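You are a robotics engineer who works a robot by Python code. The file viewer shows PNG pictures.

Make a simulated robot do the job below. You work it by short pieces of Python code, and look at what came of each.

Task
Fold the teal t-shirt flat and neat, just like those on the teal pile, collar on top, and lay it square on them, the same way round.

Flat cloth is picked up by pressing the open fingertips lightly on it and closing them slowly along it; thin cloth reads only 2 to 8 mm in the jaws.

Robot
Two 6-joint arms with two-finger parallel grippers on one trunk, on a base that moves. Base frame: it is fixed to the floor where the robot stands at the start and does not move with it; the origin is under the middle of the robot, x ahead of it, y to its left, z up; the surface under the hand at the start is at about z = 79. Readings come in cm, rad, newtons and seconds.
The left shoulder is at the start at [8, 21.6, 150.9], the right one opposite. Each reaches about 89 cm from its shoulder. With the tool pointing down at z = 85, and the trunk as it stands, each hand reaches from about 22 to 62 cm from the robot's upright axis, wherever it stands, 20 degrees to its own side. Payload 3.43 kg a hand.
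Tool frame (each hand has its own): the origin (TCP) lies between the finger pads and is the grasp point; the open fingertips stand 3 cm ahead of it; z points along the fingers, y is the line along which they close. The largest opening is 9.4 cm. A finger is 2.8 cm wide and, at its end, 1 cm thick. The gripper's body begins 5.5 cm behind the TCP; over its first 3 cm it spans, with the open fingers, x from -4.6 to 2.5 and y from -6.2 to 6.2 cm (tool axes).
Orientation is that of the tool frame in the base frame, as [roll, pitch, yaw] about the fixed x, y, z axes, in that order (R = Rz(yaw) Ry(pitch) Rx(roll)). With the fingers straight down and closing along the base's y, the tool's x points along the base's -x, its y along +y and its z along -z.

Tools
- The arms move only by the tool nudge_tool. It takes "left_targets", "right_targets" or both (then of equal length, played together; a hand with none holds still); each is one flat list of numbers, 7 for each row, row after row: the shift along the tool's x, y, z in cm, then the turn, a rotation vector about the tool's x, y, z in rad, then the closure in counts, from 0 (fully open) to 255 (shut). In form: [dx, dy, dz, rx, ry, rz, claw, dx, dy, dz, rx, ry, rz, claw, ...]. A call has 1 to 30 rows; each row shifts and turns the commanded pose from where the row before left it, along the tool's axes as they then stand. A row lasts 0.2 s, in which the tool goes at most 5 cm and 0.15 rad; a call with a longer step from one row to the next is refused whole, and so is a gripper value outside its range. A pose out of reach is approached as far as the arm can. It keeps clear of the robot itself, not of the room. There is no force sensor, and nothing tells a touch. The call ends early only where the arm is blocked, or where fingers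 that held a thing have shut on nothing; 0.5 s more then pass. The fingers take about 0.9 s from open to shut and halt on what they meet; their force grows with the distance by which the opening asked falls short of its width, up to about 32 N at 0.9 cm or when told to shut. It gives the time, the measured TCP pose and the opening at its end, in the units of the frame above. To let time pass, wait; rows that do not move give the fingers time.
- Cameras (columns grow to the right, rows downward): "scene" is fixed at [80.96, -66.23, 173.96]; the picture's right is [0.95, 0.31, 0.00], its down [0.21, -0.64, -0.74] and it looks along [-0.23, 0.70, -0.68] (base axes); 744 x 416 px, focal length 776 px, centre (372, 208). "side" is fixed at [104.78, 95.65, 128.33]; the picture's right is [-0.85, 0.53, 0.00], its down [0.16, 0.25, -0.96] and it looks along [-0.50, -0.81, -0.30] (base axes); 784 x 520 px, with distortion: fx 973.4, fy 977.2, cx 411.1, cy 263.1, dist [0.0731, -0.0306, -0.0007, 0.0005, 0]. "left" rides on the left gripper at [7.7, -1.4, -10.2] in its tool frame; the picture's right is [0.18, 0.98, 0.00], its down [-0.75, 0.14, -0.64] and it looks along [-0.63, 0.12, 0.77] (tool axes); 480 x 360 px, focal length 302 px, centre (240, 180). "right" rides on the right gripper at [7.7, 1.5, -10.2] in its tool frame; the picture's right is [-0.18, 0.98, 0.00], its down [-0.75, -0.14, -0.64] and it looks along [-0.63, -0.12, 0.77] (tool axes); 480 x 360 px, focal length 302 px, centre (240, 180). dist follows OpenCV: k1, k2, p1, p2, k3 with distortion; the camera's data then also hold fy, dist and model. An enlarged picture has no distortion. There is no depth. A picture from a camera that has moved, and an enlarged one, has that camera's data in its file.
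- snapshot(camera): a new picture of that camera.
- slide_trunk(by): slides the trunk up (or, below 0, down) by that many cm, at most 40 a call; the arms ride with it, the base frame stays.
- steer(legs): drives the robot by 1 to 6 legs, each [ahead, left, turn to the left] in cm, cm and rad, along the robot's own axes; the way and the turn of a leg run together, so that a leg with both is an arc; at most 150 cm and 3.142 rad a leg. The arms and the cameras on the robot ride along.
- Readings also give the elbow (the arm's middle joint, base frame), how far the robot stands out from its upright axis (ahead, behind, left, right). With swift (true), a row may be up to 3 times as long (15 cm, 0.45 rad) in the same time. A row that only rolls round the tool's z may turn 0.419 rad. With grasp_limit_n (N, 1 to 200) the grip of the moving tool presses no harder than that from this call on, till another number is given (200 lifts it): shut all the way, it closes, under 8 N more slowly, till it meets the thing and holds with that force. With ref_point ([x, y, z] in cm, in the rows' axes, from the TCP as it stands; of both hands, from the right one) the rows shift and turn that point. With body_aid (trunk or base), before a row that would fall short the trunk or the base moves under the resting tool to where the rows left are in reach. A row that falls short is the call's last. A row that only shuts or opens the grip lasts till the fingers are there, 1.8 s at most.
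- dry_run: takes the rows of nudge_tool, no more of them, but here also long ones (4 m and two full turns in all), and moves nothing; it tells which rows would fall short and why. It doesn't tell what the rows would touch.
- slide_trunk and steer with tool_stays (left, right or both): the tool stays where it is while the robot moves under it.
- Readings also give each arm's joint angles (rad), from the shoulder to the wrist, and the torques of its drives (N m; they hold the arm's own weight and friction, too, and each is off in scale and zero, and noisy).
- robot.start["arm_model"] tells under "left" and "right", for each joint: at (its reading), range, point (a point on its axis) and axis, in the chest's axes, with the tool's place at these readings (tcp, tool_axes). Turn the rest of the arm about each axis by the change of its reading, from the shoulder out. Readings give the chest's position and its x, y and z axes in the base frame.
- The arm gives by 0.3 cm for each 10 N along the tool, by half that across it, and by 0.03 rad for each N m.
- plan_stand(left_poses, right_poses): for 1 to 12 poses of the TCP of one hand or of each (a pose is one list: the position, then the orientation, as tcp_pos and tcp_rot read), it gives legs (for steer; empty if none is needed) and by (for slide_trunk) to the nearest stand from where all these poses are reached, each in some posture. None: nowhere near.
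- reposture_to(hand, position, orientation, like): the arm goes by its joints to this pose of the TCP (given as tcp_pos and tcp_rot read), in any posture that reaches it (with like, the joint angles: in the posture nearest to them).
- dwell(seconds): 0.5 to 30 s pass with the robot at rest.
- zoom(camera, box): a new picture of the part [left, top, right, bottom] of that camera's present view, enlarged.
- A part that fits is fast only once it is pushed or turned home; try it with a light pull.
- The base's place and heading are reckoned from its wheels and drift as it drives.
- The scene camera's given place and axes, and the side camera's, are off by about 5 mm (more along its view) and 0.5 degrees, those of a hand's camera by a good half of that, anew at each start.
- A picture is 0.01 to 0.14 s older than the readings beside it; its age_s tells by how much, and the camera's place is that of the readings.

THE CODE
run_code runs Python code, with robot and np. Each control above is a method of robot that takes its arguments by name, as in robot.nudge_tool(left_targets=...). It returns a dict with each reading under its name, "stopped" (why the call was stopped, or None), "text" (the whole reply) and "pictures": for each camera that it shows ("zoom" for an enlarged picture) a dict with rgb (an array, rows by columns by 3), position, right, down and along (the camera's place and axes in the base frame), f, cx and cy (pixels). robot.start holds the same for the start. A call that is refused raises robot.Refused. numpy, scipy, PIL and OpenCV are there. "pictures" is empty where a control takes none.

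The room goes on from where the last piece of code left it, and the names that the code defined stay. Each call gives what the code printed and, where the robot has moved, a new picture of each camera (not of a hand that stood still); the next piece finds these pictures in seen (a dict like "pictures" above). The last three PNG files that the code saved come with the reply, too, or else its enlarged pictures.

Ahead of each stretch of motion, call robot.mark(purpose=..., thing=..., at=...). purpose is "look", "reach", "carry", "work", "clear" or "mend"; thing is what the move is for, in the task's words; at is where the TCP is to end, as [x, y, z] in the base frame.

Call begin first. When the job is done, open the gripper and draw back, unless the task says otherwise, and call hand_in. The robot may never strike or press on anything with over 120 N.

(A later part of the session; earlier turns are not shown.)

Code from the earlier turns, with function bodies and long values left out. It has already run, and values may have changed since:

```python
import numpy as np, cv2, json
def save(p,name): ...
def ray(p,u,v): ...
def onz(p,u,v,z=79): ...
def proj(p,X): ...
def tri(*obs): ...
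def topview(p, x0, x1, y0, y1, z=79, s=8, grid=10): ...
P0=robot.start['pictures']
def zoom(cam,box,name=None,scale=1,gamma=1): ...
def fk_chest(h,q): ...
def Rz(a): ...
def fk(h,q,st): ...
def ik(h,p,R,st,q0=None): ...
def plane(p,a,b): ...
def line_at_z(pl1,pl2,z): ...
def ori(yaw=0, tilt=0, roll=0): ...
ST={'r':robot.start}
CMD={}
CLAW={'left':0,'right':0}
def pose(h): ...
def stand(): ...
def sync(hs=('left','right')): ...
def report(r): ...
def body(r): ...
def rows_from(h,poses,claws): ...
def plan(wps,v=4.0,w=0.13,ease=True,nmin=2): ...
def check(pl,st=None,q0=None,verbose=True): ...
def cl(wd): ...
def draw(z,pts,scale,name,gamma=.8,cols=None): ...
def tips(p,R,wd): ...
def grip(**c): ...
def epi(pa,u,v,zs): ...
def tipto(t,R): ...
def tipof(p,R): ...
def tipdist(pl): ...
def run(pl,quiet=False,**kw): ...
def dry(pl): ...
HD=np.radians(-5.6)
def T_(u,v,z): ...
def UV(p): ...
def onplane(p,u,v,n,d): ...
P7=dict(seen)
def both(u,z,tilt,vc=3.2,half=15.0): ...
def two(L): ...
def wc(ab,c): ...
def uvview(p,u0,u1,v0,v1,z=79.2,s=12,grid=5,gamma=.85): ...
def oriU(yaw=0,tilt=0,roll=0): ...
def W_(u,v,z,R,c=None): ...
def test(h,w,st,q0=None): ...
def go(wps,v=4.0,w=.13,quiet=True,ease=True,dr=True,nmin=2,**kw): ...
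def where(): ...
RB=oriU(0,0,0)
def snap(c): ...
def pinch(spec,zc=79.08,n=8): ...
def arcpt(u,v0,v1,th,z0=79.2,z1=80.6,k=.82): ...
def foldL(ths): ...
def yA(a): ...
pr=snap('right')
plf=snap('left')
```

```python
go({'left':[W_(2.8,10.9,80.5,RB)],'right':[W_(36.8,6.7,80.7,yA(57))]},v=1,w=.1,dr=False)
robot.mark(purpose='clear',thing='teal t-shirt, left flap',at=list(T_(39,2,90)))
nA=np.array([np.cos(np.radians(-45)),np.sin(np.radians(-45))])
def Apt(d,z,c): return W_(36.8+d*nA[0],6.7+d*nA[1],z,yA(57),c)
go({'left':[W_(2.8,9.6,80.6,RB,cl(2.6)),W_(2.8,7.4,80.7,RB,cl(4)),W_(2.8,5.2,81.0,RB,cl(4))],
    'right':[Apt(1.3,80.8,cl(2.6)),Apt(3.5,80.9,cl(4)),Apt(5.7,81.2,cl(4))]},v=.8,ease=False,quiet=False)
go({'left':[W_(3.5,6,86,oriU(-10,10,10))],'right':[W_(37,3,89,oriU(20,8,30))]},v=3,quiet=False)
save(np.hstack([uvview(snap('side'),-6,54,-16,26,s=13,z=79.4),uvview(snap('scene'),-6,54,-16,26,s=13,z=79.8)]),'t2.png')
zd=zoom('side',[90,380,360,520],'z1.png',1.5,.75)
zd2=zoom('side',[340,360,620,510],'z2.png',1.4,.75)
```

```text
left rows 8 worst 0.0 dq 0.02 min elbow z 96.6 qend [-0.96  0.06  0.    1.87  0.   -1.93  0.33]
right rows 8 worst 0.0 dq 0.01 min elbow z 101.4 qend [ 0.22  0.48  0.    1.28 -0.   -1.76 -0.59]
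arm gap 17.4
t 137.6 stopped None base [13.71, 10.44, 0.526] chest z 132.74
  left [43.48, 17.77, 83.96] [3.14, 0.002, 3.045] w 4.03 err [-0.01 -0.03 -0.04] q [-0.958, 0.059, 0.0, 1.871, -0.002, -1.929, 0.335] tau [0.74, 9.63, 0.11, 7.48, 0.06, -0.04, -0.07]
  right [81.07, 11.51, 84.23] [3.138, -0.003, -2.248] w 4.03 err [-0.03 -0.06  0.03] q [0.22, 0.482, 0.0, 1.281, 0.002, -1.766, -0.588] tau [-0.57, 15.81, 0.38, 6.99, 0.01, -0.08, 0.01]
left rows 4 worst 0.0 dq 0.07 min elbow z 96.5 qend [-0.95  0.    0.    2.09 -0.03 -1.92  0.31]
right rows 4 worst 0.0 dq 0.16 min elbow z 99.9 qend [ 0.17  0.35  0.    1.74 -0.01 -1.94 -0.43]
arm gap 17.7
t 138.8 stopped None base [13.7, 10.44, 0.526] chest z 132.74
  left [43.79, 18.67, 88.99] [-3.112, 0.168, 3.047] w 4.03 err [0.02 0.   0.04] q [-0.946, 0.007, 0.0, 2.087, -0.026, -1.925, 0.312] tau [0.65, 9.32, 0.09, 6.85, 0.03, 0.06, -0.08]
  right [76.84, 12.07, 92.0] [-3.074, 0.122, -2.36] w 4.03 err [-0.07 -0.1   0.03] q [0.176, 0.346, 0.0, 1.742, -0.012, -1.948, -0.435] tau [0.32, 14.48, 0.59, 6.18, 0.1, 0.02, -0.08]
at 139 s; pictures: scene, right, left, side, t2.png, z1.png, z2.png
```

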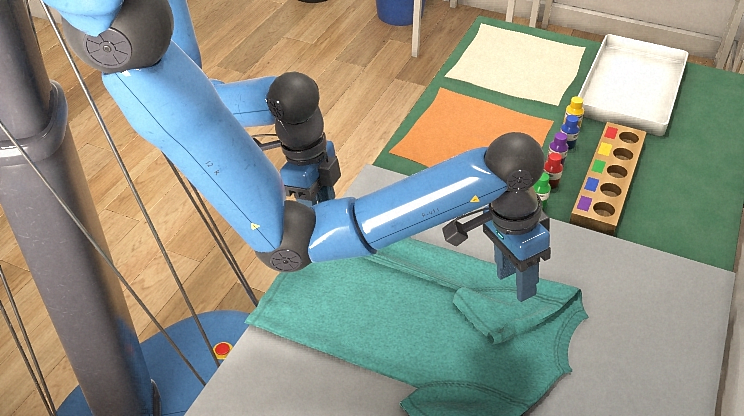

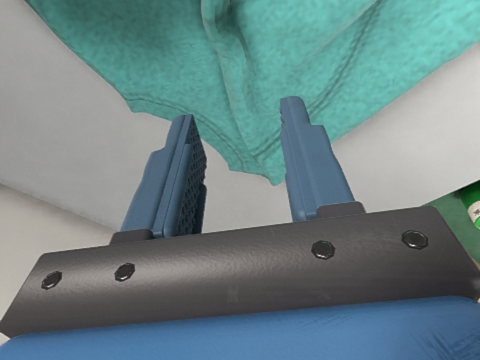

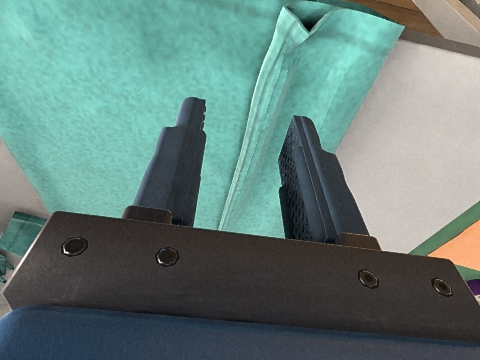

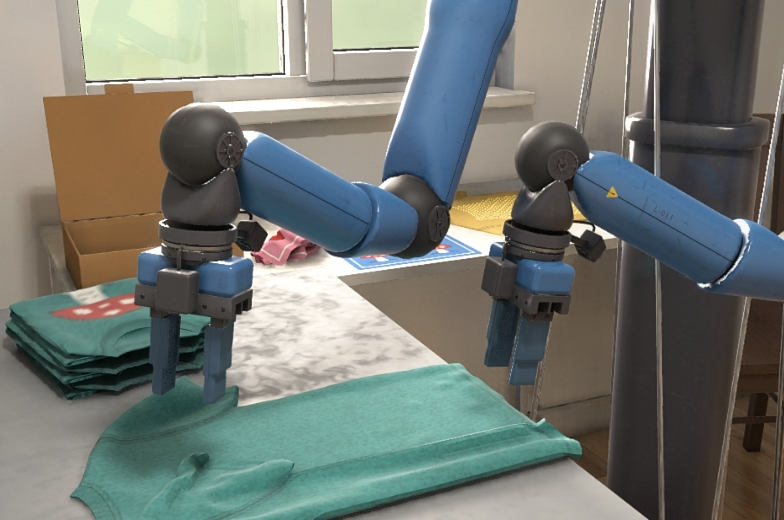

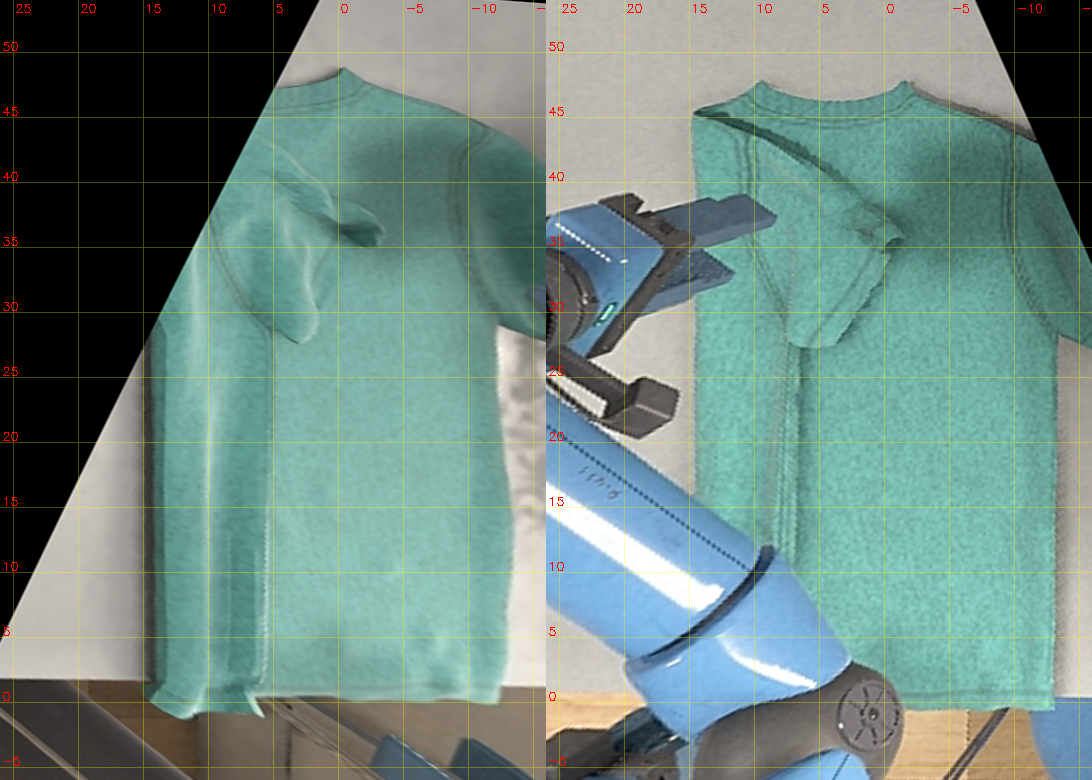

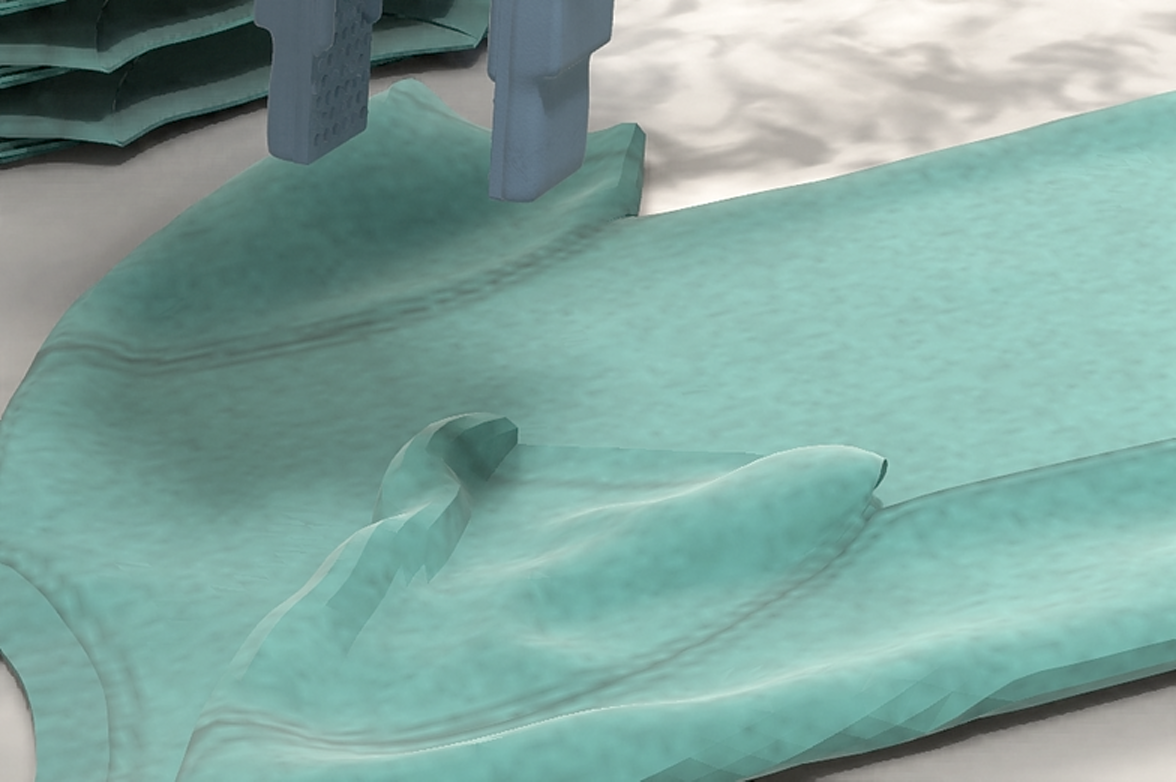

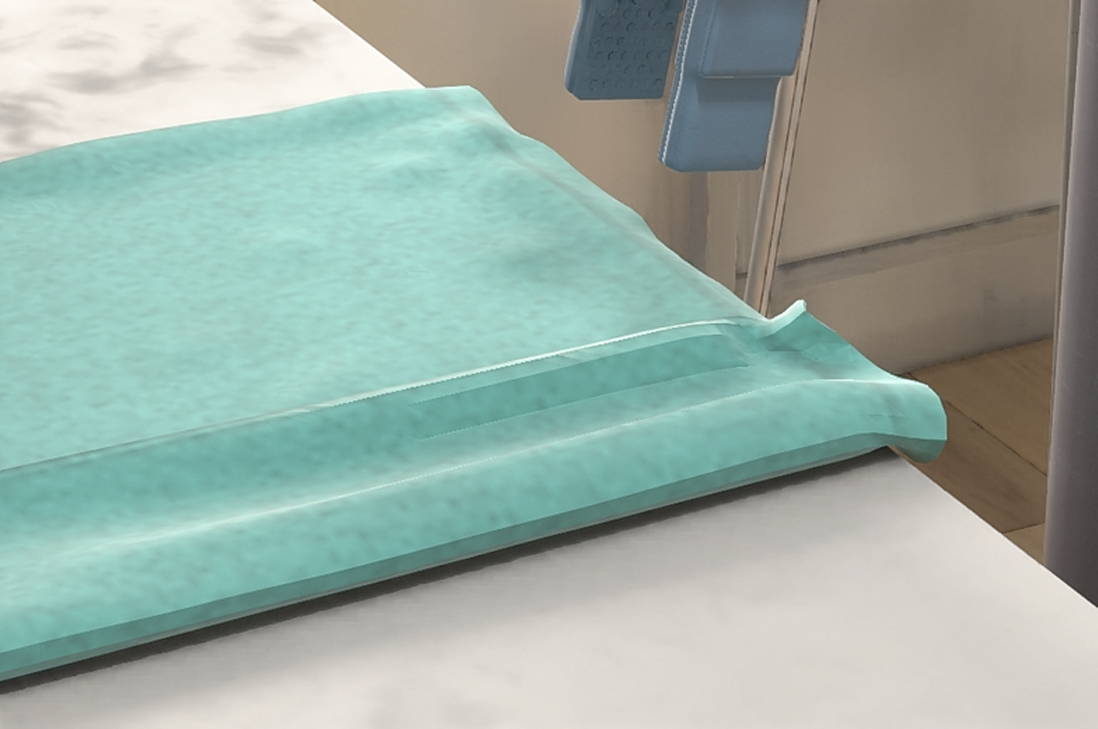

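```python
P11=dict(seen)
# base outline from the picture taken at the backed-off stand
p=P7['scene'];c=np.array([-14.43,19.8]);hd=-0.097
for uv in((205,338),(222,320),(219,298),(200,278),(150,270),(90,275),(235,335),(225,355),(200,385),(175,412)):
    for z in (20,26):
        X=onz(p,*uv,z)[:2]-c;print(uv,z,round(np.linalg.norm(X),1),round(np.degrees(np.arctan2(X[1],X[0])-hd)),end=' | ')
    print()
print('anchor by two views',tri((P7['scene'],203,340),(P0['scene'],203,340))[0] if 0 else '')
plf=snap('left');save(np.hstack([uvview(plf,-15,15,15,45,z=70,s=16),uvview(P0['left'],-15,15,15,45,z=70,s=16)]),'t1.png')
save(cv2.resize(P0['left']['rgb'][0:100,260:420],None,fx=5,fy=5),'t2.png')
save(cv2.resize(P7['scene']['rgb'][250:416,0:260],None,fx=4,fy=4),'t3.png')
```

```text
(205, 338) 20 23.7 43 | (205, 338) 26 24.2 32 | 
(222, 320) 20 29.1 52 | (222, 320) 26 28.6 42 | 
(219, 298) 20 31.8 65 | (219, 298) 26 30.0 56 | 
(200, 278) 20 33.2 81 | (200, 278) 26 29.9 73 | 
(150, 270) 20 31.1 107 | (150, 270) 26 26.1 100 | 
(90, 275) 20 31.3 136 | (90, 275) 26 25.2 134 | 
(235, 335) 20 30.9 41 | (235, 335) 26 31.2 32 | 
(225, 355) 20 28.1 30 | (225, 355) 26 29.4 21 | 
(200, 385) 20 24.0 10 | (200, 385) 26 26.8 2 | 
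(175, 412) 20 22.9 -11 | (175, 412) 26 26.6 -16 | 
anchor by two views
at 139 s; pictures: t1.png, t2.png, t3.png
```

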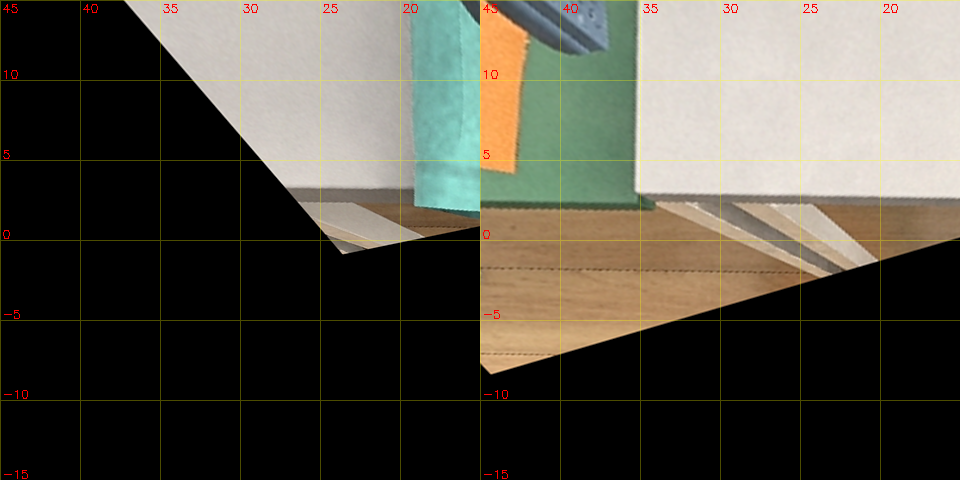

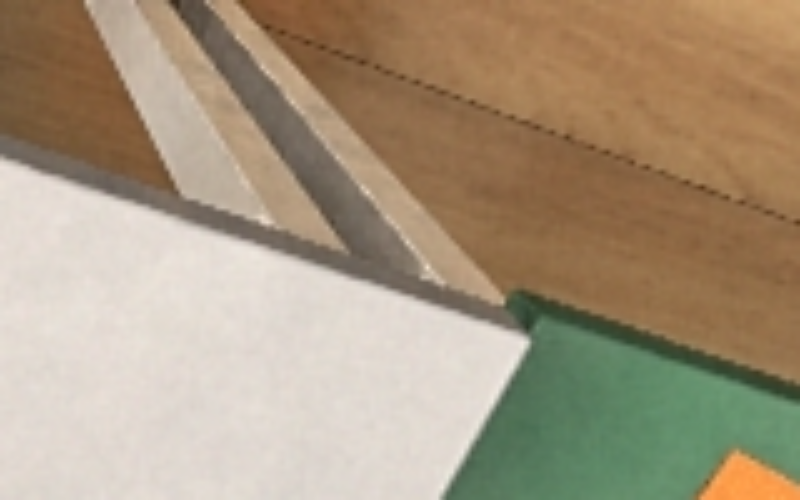

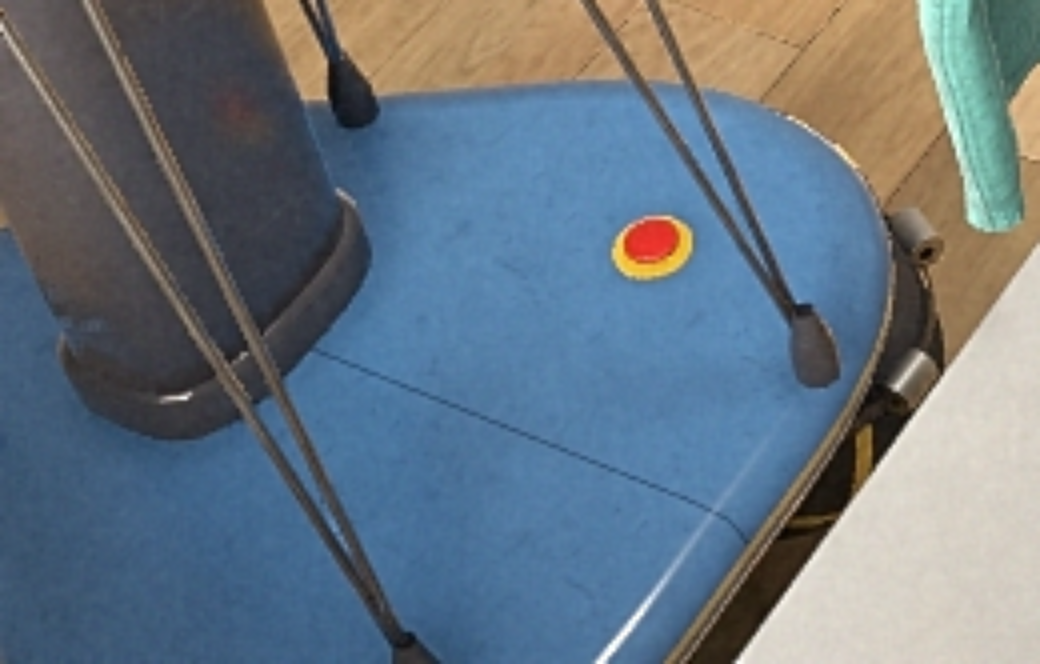

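```python
def dry1(**w):
    args={h+'_targets':[float(x) for r_ in rows_from(h,[(p,R) for p,R,c in L],[CLAW[h]]*len(L)) for x in r_] for h,L in w.items()}
    return robot.dry_run(**args)['text'][:260]
away=W_(25,-30,88,oriU(0,10,0))
for v in (5,3,1,-1,-4):
    w=W_(2.8,v,80.7,RB);q=test('left',w,stand())[0]
    print(v,'J1',q[0].round(2),'| right here:',dry1(left=[w])[:110],'| right away:',dry1(left=[CMD['left']+(0,),w],right=[away,away])[:110])
```

```text
5 J1 -0.96 | right here: every row is in reach | right away: every row is in reach
3 J1 -1.01 | right here: left hand would fall short: row 1 (row 1: the arm would meet the robot's body; short by 1.9 cm and 0.052 rad;  | right away: left hand would fall short: row 2 (row 2: the arm would meet the robot's body; short by 1.9 cm and 0.052 rad; 
1 J1 -1.06 | right here: left hand would fall short: row 1 (row 1: the arm would meet the robot's body; short by 4.6 cm and 0.105 rad;  | right away: left hand would fall short: row 2 (row 2: the arm would meet the robot's body; short by 4.6 cm and 0.105 rad; 
-1 J1 -1.11 | right here: left hand would fall short: row 1 (row 1: the arm would meet the robot's body; short by 6.6 cm and 0.14 rad; n | right away: left hand would fall short: row 2 (row 2: the arm would meet the robot's body; short by 6.6 cm and 0.14 rad; n
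-4 J1 -1.17 | right here: left hand would fall short: row 1 (row 1: the arm would meet the robot's body; short by 9.4 cm and 0.157 rad;  | right away: left hand would fall short: row 2 (row 2: the arm would meet the robot's body; short by 9.4 cm and 0.157 rad;
at 139 s; pictures: scene, side
```

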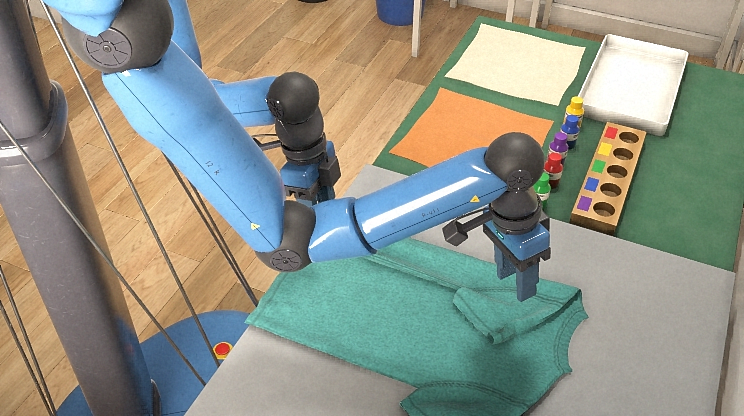

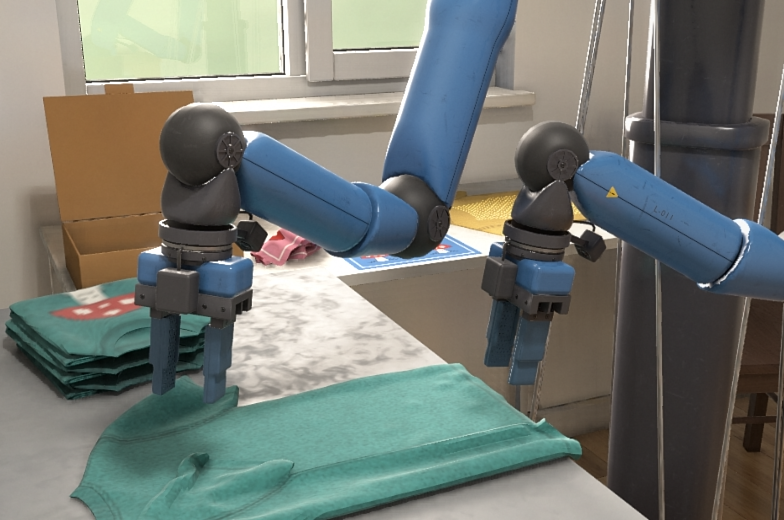

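```python
def leg_to(u,v,hdeg):
    s=stand();tgt=T_(u,v,0)[:2];b=ST['r']['robot x, y, heading'];phi=np.radians(hdeg)+HD-b[2]
    d=Rz(-(b[2]+phi/2))[:2,:2]@(tgt-np.array(b[:2]))/np.sinc(phi/2/np.pi)
    return [float(d[0]),float(d[1]),float(phi)]
lg=leg_to(-27.6,4.0,-28.5);print(lg)
robot.mark(purpose='reach',thing='teal t-shirt, right sleeve and hem corner',at=list(T_(39,-16,89)))
r=body(robot.steer(legs=[lg]));where();print(UV([*stand()[:2],0]),np.degrees(stand()[2]-HD))
```

```text
[-0.9419492822702655, 9.603914803693549, -1.1211572749300664]
t 142.0 stopped None base [13.15, 18.98, -0.594] chest z 132.74
  left [33.78, -3.9, 88.98] [-3.112, 0.168, 1.934] w 4.03 err [0. 0. 0.] q [-0.948, 0.009, 0.0, 2.086, -0.028, -1.925, 0.314] tau [0.48, 8.53, 0.12, 7.24, -0.01, 0.16, -0.05]
  right [42.46, -36.52, 91.98] [-3.074, 0.12, 2.81] w 4.03 err [0. 0. 0.] q [0.178, 0.346, 0.0, 1.74, -0.01, -1.946, -0.436] tau [-0.35, 14.18, 0.52, 6.25, 0.0, 0.05, -0.02]
left tip [ -4.61 -17.83  86.02] w 4.03 err [0. 0. 0.] tau [0.48, 8.53, 0.12, 7.24]
right tip [  7.37 -49.24  89.01] w 4.03 err [0. 0. 0.] tau [-0.35, 14.18, 0.52, 6.25]
[-27.35   3.81   0.  ] -28.1663453180156
at 142 s; pictures: scene, right, left, side
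```

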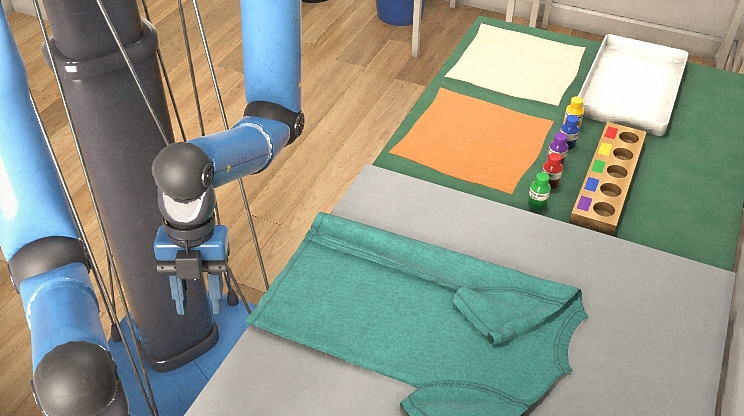

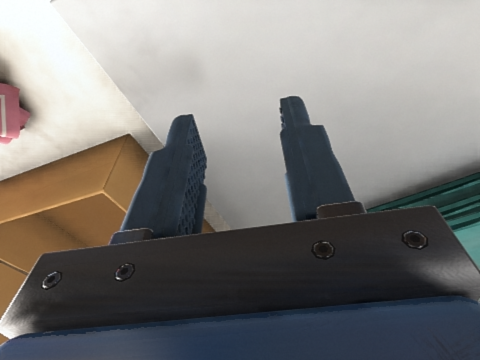

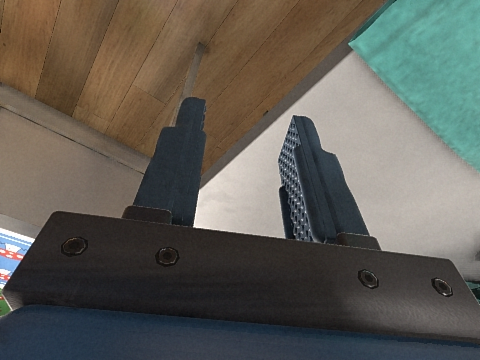

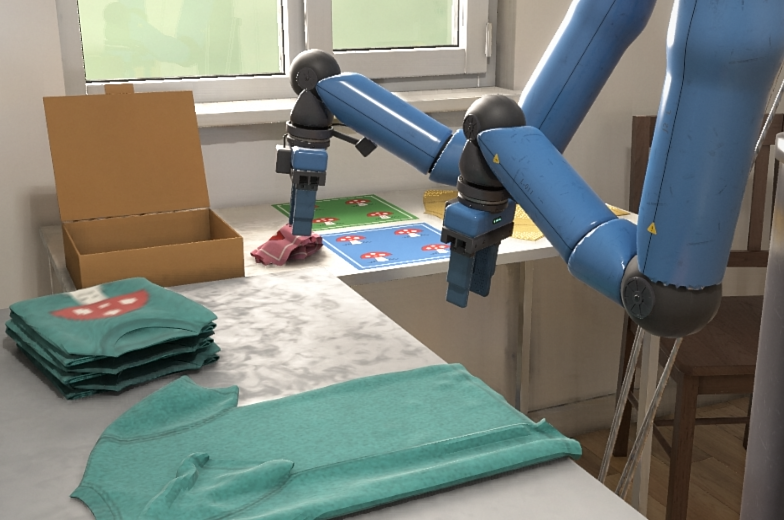

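```python
P12=dict(seen)
zs=zoom('scene',[230,190,610,416]);save(uvview(zs,-6,54,-24,22,s=14,z=79.6),'t1.png')
RA=oriU(0,0,55)
wps={'left':[W_(18,-15,87,oriU(-45,8,35),cl(5.0)),W_(38.6,-16.3,85.5,oriU(-35,3,90),cl(5.0))],
    'right':[W_(5,-34,87,oriU(-20,10,15),cl(5.0)),W_(2.8,-12.4,84.5,oriU(8,7,-8),cl(5.0))]}
go(wps,w=.145,quiet=False);where()
zr=zoom('right',[110,0,370,195]);zl=zoom('left',[110,0,370,195])
draw(zl,tips(*W_(38.6,-16.3,79.3,RA)[:2],5.0),2,'z1.png');draw(zr,tips(*W_(2.8,-12.4,79.3,RB)[:2],5.0),2,'z2.png');
```

```text
left rows 16 worst 0.0 dq 0.15 min elbow z 96.6 qend [-0.14  0.73  0.    0.97 -0.   -1.65  1.59]
right rows 16 worst 0.0 dq 0.08 min elbow z 96.3 qend [-0.69 -0.07  0.    2.12 -0.01 -1.93  0.2 ]
arm gap 19.4
t 145.6 stopped None base [13.15, 18.98, -0.594] chest z 132.74
  left [76.95, -7.06, 88.46] [-3.089, -0.003, -2.278] w 5.0 err [ 0.04 -0.07 -0.04] q [-0.136, 0.735, 0.0, 0.974, 0.002, -1.655, 1.59] tau [0.29, 21.97, 0.05, 7.72, 0.02, -0.04, -0.02]
  right [41.47, 0.35, 87.45] [3.128, 0.126, 3.04] w 4.93 err [ 0.06  0.08 -0.03] q [-0.698, -0.07, 0.0, 2.122, -0.012, -1.929, 0.204] tau [0.12, 7.31, 0.61, 6.39, 0.19, 0.16, -0.03]
left tip [ 38.65 -16.38  85.46] w 5.0 err [ 0.04 -0.07 -0.04] tau [0.29, 21.97, 0.05, 7.72]
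right tip [  2.87 -12.33  84.47] w 4.93 err [ 0.06  0.08 -0.03] tau [0.12, 7.31, 0.61, 6.39]
at 146 s; pictures: scene, right, left, side, t1.png, z1.png, z2.png
```

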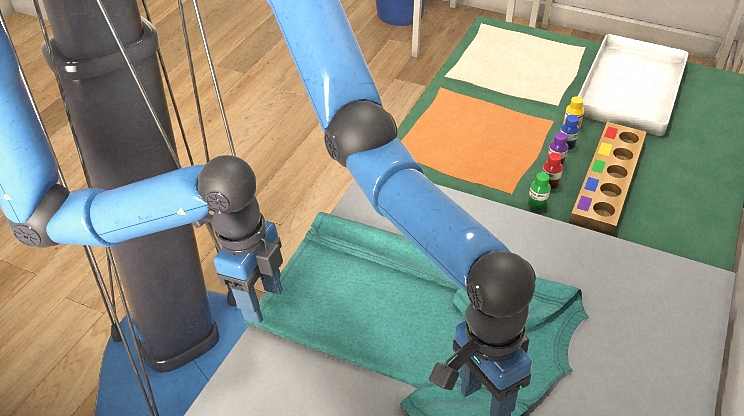

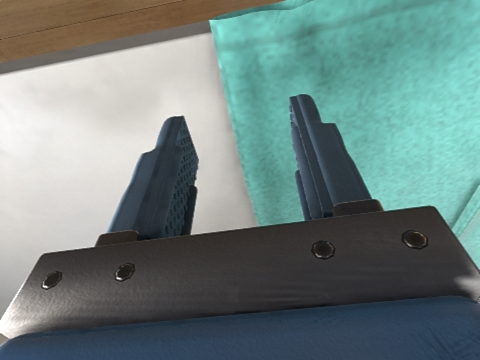

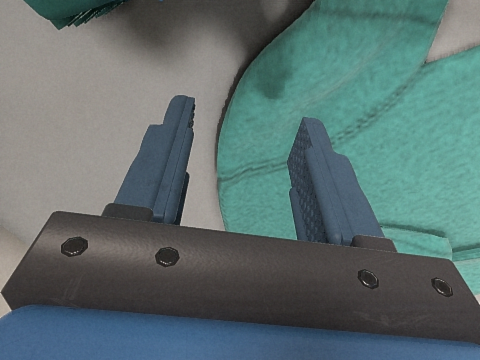

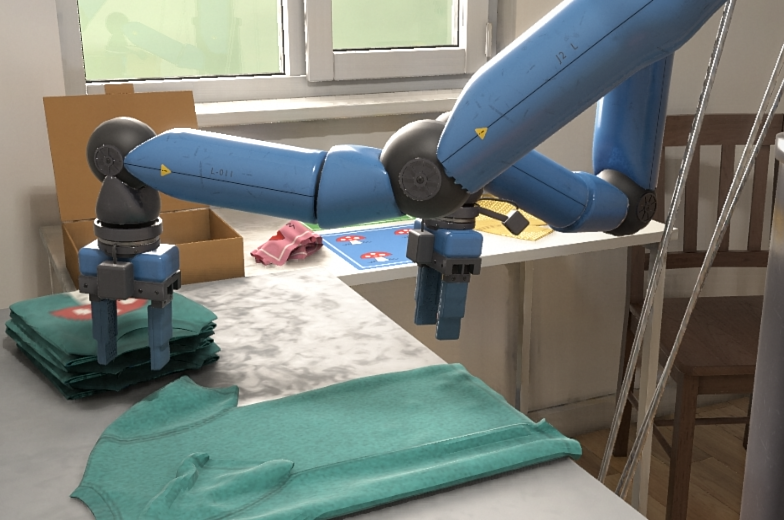

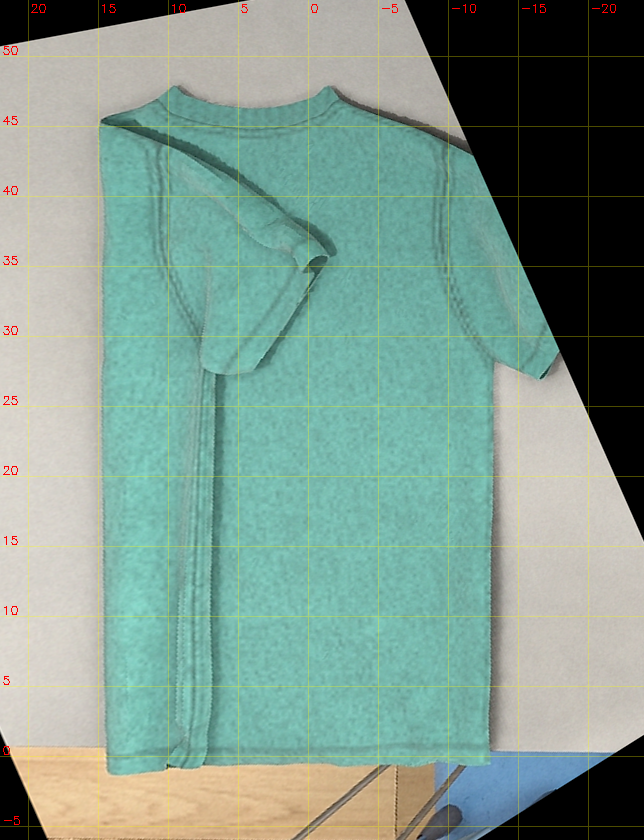

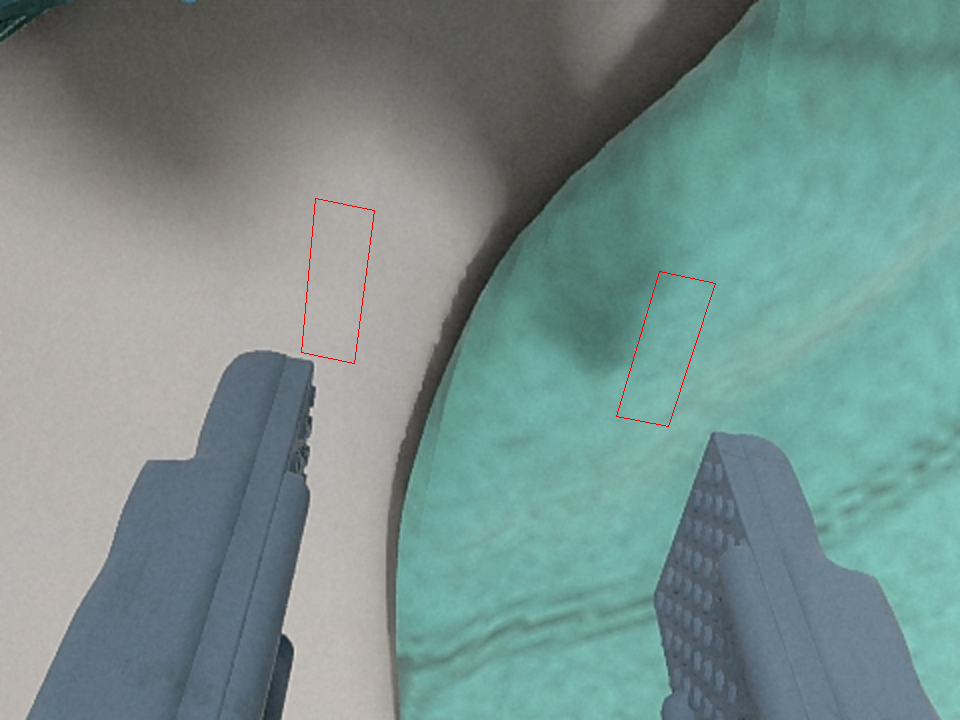

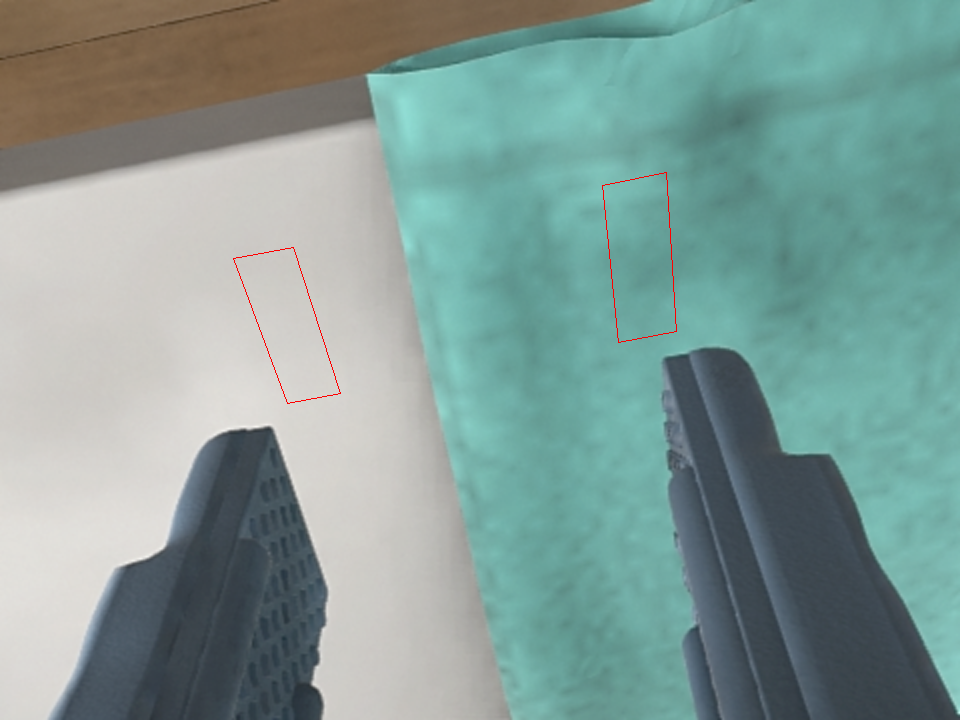

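```python
pr=snap('right');plf=snap('left')
save(np.hstack([uvview(pr,-4,30,-20,18,s=16,z=79.4,grid=2),uvview(plf,16,50,-26,12,s=16,z=79.4,grid=2)]),'t1.png')
print('hem corner',UV(onz(pr,209,20,79.2)),'side',UV(onz(pr,233,130,79.3)),UV(onz(pr,257,222,79.3)),'armpit',UV(onz(plf,426,63,79.3)))
print('scene side',UV(onz(P12['scene'],247,324,79.3)),'armpit',UV(onz(P12['scene'],417,388,79.3)))
```

```text
hem corner [ -0.86 -13.1   79.2 ] side [  6.51 -13.3   79.3 ] [ 18.05 -13.24  79.3 ] armpit [ 27.88 -13.35  79.3 ]
scene side [ -0.21 -12.89  79.3 ] armpit [ 28.13 -13.14  79.3 ]
at 146 s; pictures: t1.png
```

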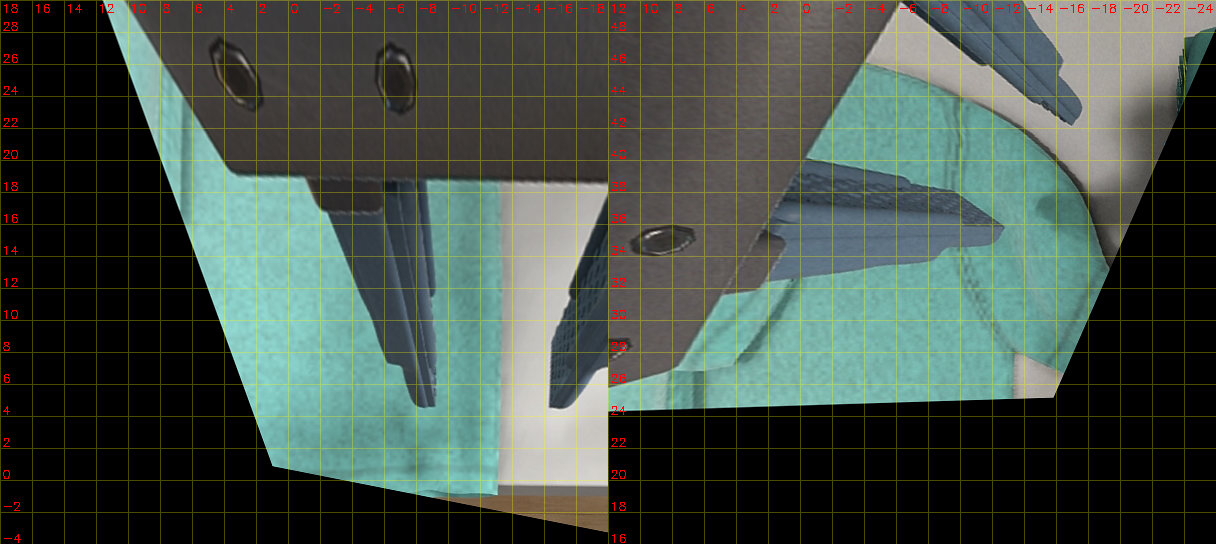

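```python
RA=oriU(0,0,48);PA_=np.array([38.3,-16.3]);PB=np.array([2.6,-12.4])
robot.mark(purpose='reach',thing='teal t-shirt, right sleeve and hem corner',at=list(T_(*PA_,82)))
go({'right':[W_(*PB,81,RB),W_(*PB,79.3,RB)],'left':[W_(*PA_,81.3,RA),W_(*PA_,79.3,RA)]},v=[2,1],quiet=False);where()
robot.mark(purpose='work',thing='teal t-shirt, pinch its right side',at=list(T_(36.7,-14.9,82)))
r=pinch({'left':(1,5.0),'right':(1,5.0)});where()
zr=zoom('right',[130,10,370,190],'z1.png',1.8);zl=zoom('left',[130,10,370,190],'z2.png',1.8)
```

```text
right rows 6 worst 0.0 dq 0.06 min elbow z 96.4 qend [-0.69 -0.04  0.    1.92  0.   -1.89  0.2 ]
left rows 6 worst 0.0 dq 0.1 min elbow z 108.5 qend [-0.14  0.82  0.    0.62  0.   -1.44  1.47]
arm gap 18.7
t 147.0 stopped None base [13.15, 18.98, -0.594] chest z 132.74
  left [76.74, -7.13, 82.38] [-3.14, -0.003, -2.4] w 5.0 err [ 0.01 -0.07  0.08] q [-0.138, 0.815, 0.0, 0.628, 0.003, -1.442, 1.47] tau [0.46, 22.31, 0.08, 6.87, 0.0, 0.06, -0.04]
  right [41.67, 0.3, 82.29] [3.14, 0.0, 3.039] w 4.93 err [ 0.09 -0.01 -0.01] q [-0.688, -0.033, 0.0, 1.922, 0.002, -1.888, 0.201] tau [0.54, 7.23, 0.65, 6.81, 0.13, 0.05, -0.07]
left tip [ 38.32 -16.38  79.38] w 5.0 err [ 0.01 -0.07  0.08] tau [0.46, 22.31, 0.08, 6.87]
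right tip [  2.69 -12.39  79.29] w 4.93 err [ 0.09 -0.01 -0.01] tau [0.54, 7.23, 0.65, 6.81]
left tip [ 36.74 -14.94  79.31] w 0.38 err [ 0.03 -0.07  0.23] tau [0.43, 18.91, 0.02, 5.99]
right tip [  2.63 -10.26  79.25] w 0.32 err [ 0.02 -0.01  0.17] tau [0.01, 6.95, 0.61, 5.58]
at 150 s; pictures: scene, right, left, side, z1.png, z2.png
```

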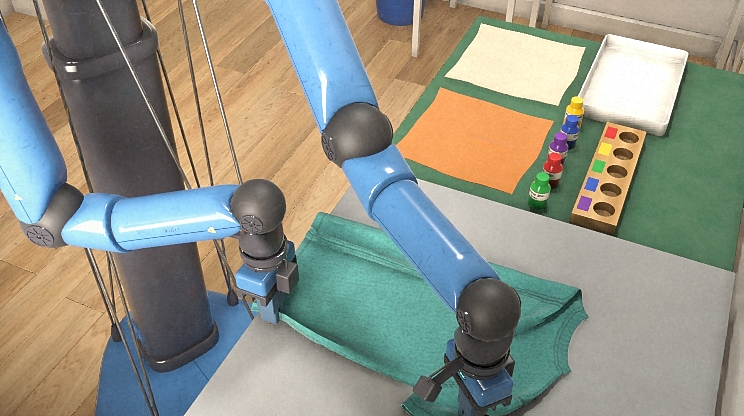

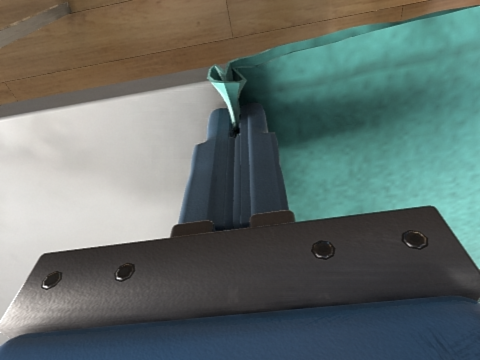

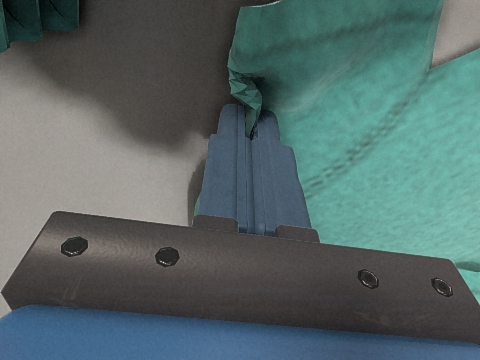

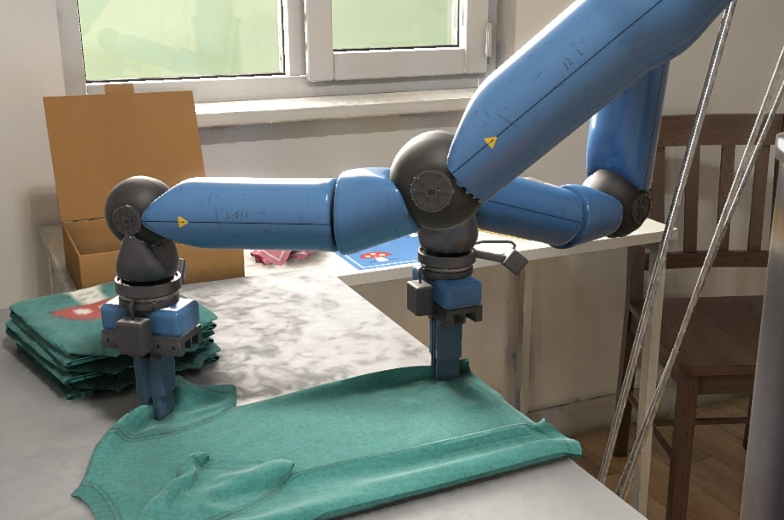

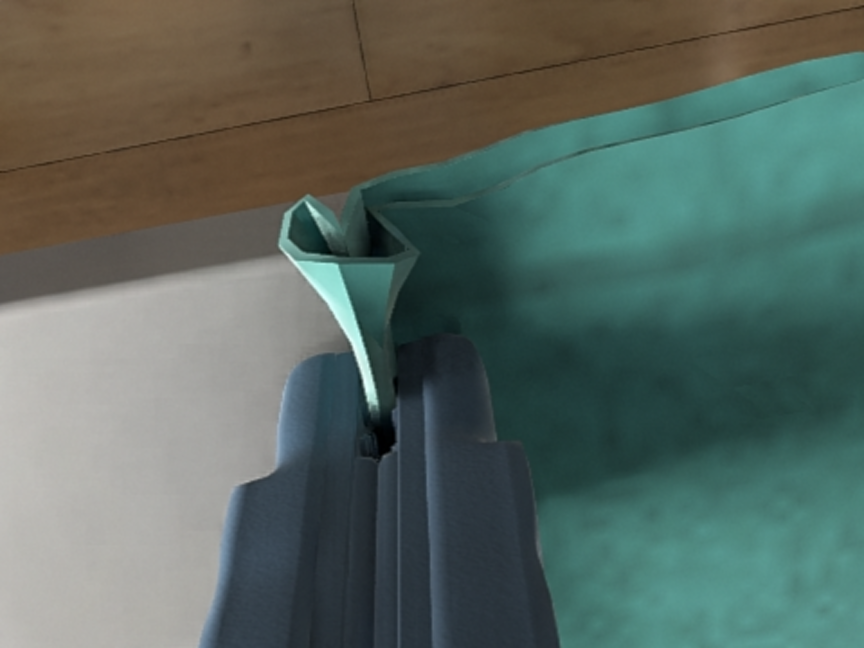

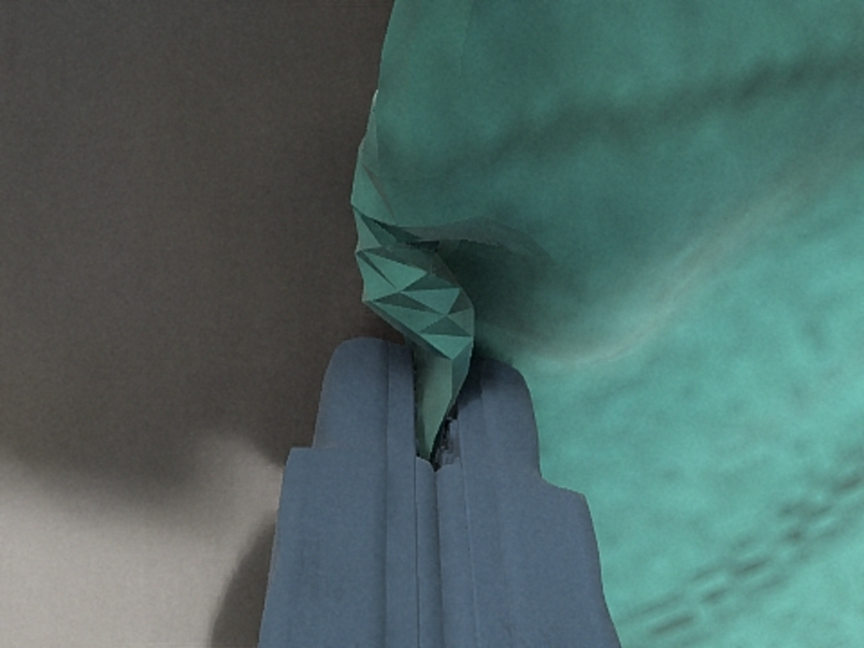

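```python
robot.mark(purpose='work',thing='teal t-shirt, fold the right side in',at=list(T_(36.5,1.9,84.3)))
go({'right':[W_(2.6,-9.9,80.2,RB),W_(2.6,-8.6,81.4,RB),W_(2.6,-6.0,82.0,RB),W_(2.6,-4.3,81.6,RB),W_(2.6,-3.1,80.8,RB)],
    'left':[W_(36.7,-14.3,80.8,yA(44)),W_(36.7,-11.8,83.2,yA(25)),W_(36.7,-6.6,84.3,yA(-5)),W_(36.6,-2.4,83.6,yA(-30)),W_(36.5,0.5,82.0,yA(-46))]},v=1.6,w=.14,quiet=False);where()
pr=snap('right');plf=snap('left')
save(np.hstack([uvview(pr,-4,12,-12,10,s=26,z=79.8,grid=2)[:416],uvview(plf,26,52,-12,12,s=16,z=79.8,grid=2)]),'t1.png')
save(np.hstack([uvview(snap('side'),-6,54,-16,26,s=13,z=79.4),uvview(snap('scene'),-6,54,-16,26,s=13,z=79.6)]),'t2.png')
```

```text
right rows 14 worst 0.0 dq 0.02 min elbow z 96.5 qend [-0.94  0.05  0.    1.87  0.   -1.92  0.45]
left rows 14 worst 0.0 dq 0.16 min elbow z 101.4 qend [ 0.11  0.43  0.    1.38  0.   -1.82 -0.42]
arm gap 15.9
t 152.9 stopped None base [13.15, 18.98, -0.594] chest z 132.74
  left [76.6, 9.72, 85.02] [-3.138, 0.002, 2.243] w 0.35 err [ 0.03 -0.12  0.02] q [0.113, 0.431, 0.0, 1.386, 0.005, -1.819, -0.421] tau [0.41, 16.67, 0.14, 7.3, -0.2, 0.15, -0.07]
  right [42.59, 9.53, 83.74] [-3.138, 0.0, 3.04] w 0.32 err [ 0.1  -0.03 -0.06] q [-0.939, 0.056, 0.0, 1.868, -0.003, -1.925, 0.45] tau [0.44, 9.54, 0.37, 6.23, 0.2, -0.08, -0.08]
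left tip [36.53  0.38 82.02] w 0.35 err [ 0.03 -0.12  0.02] tau [0.41, 16.67, 0.14, 7.3]
right tip [ 2.71 -3.13 80.74] w 0.32 err [ 0.1  -0.03 -0.06] tau [0.44, 9.54, 0.37, 6.23]
at 153 s; pictures: scene, right, left, side, t1.png, t2.png
```

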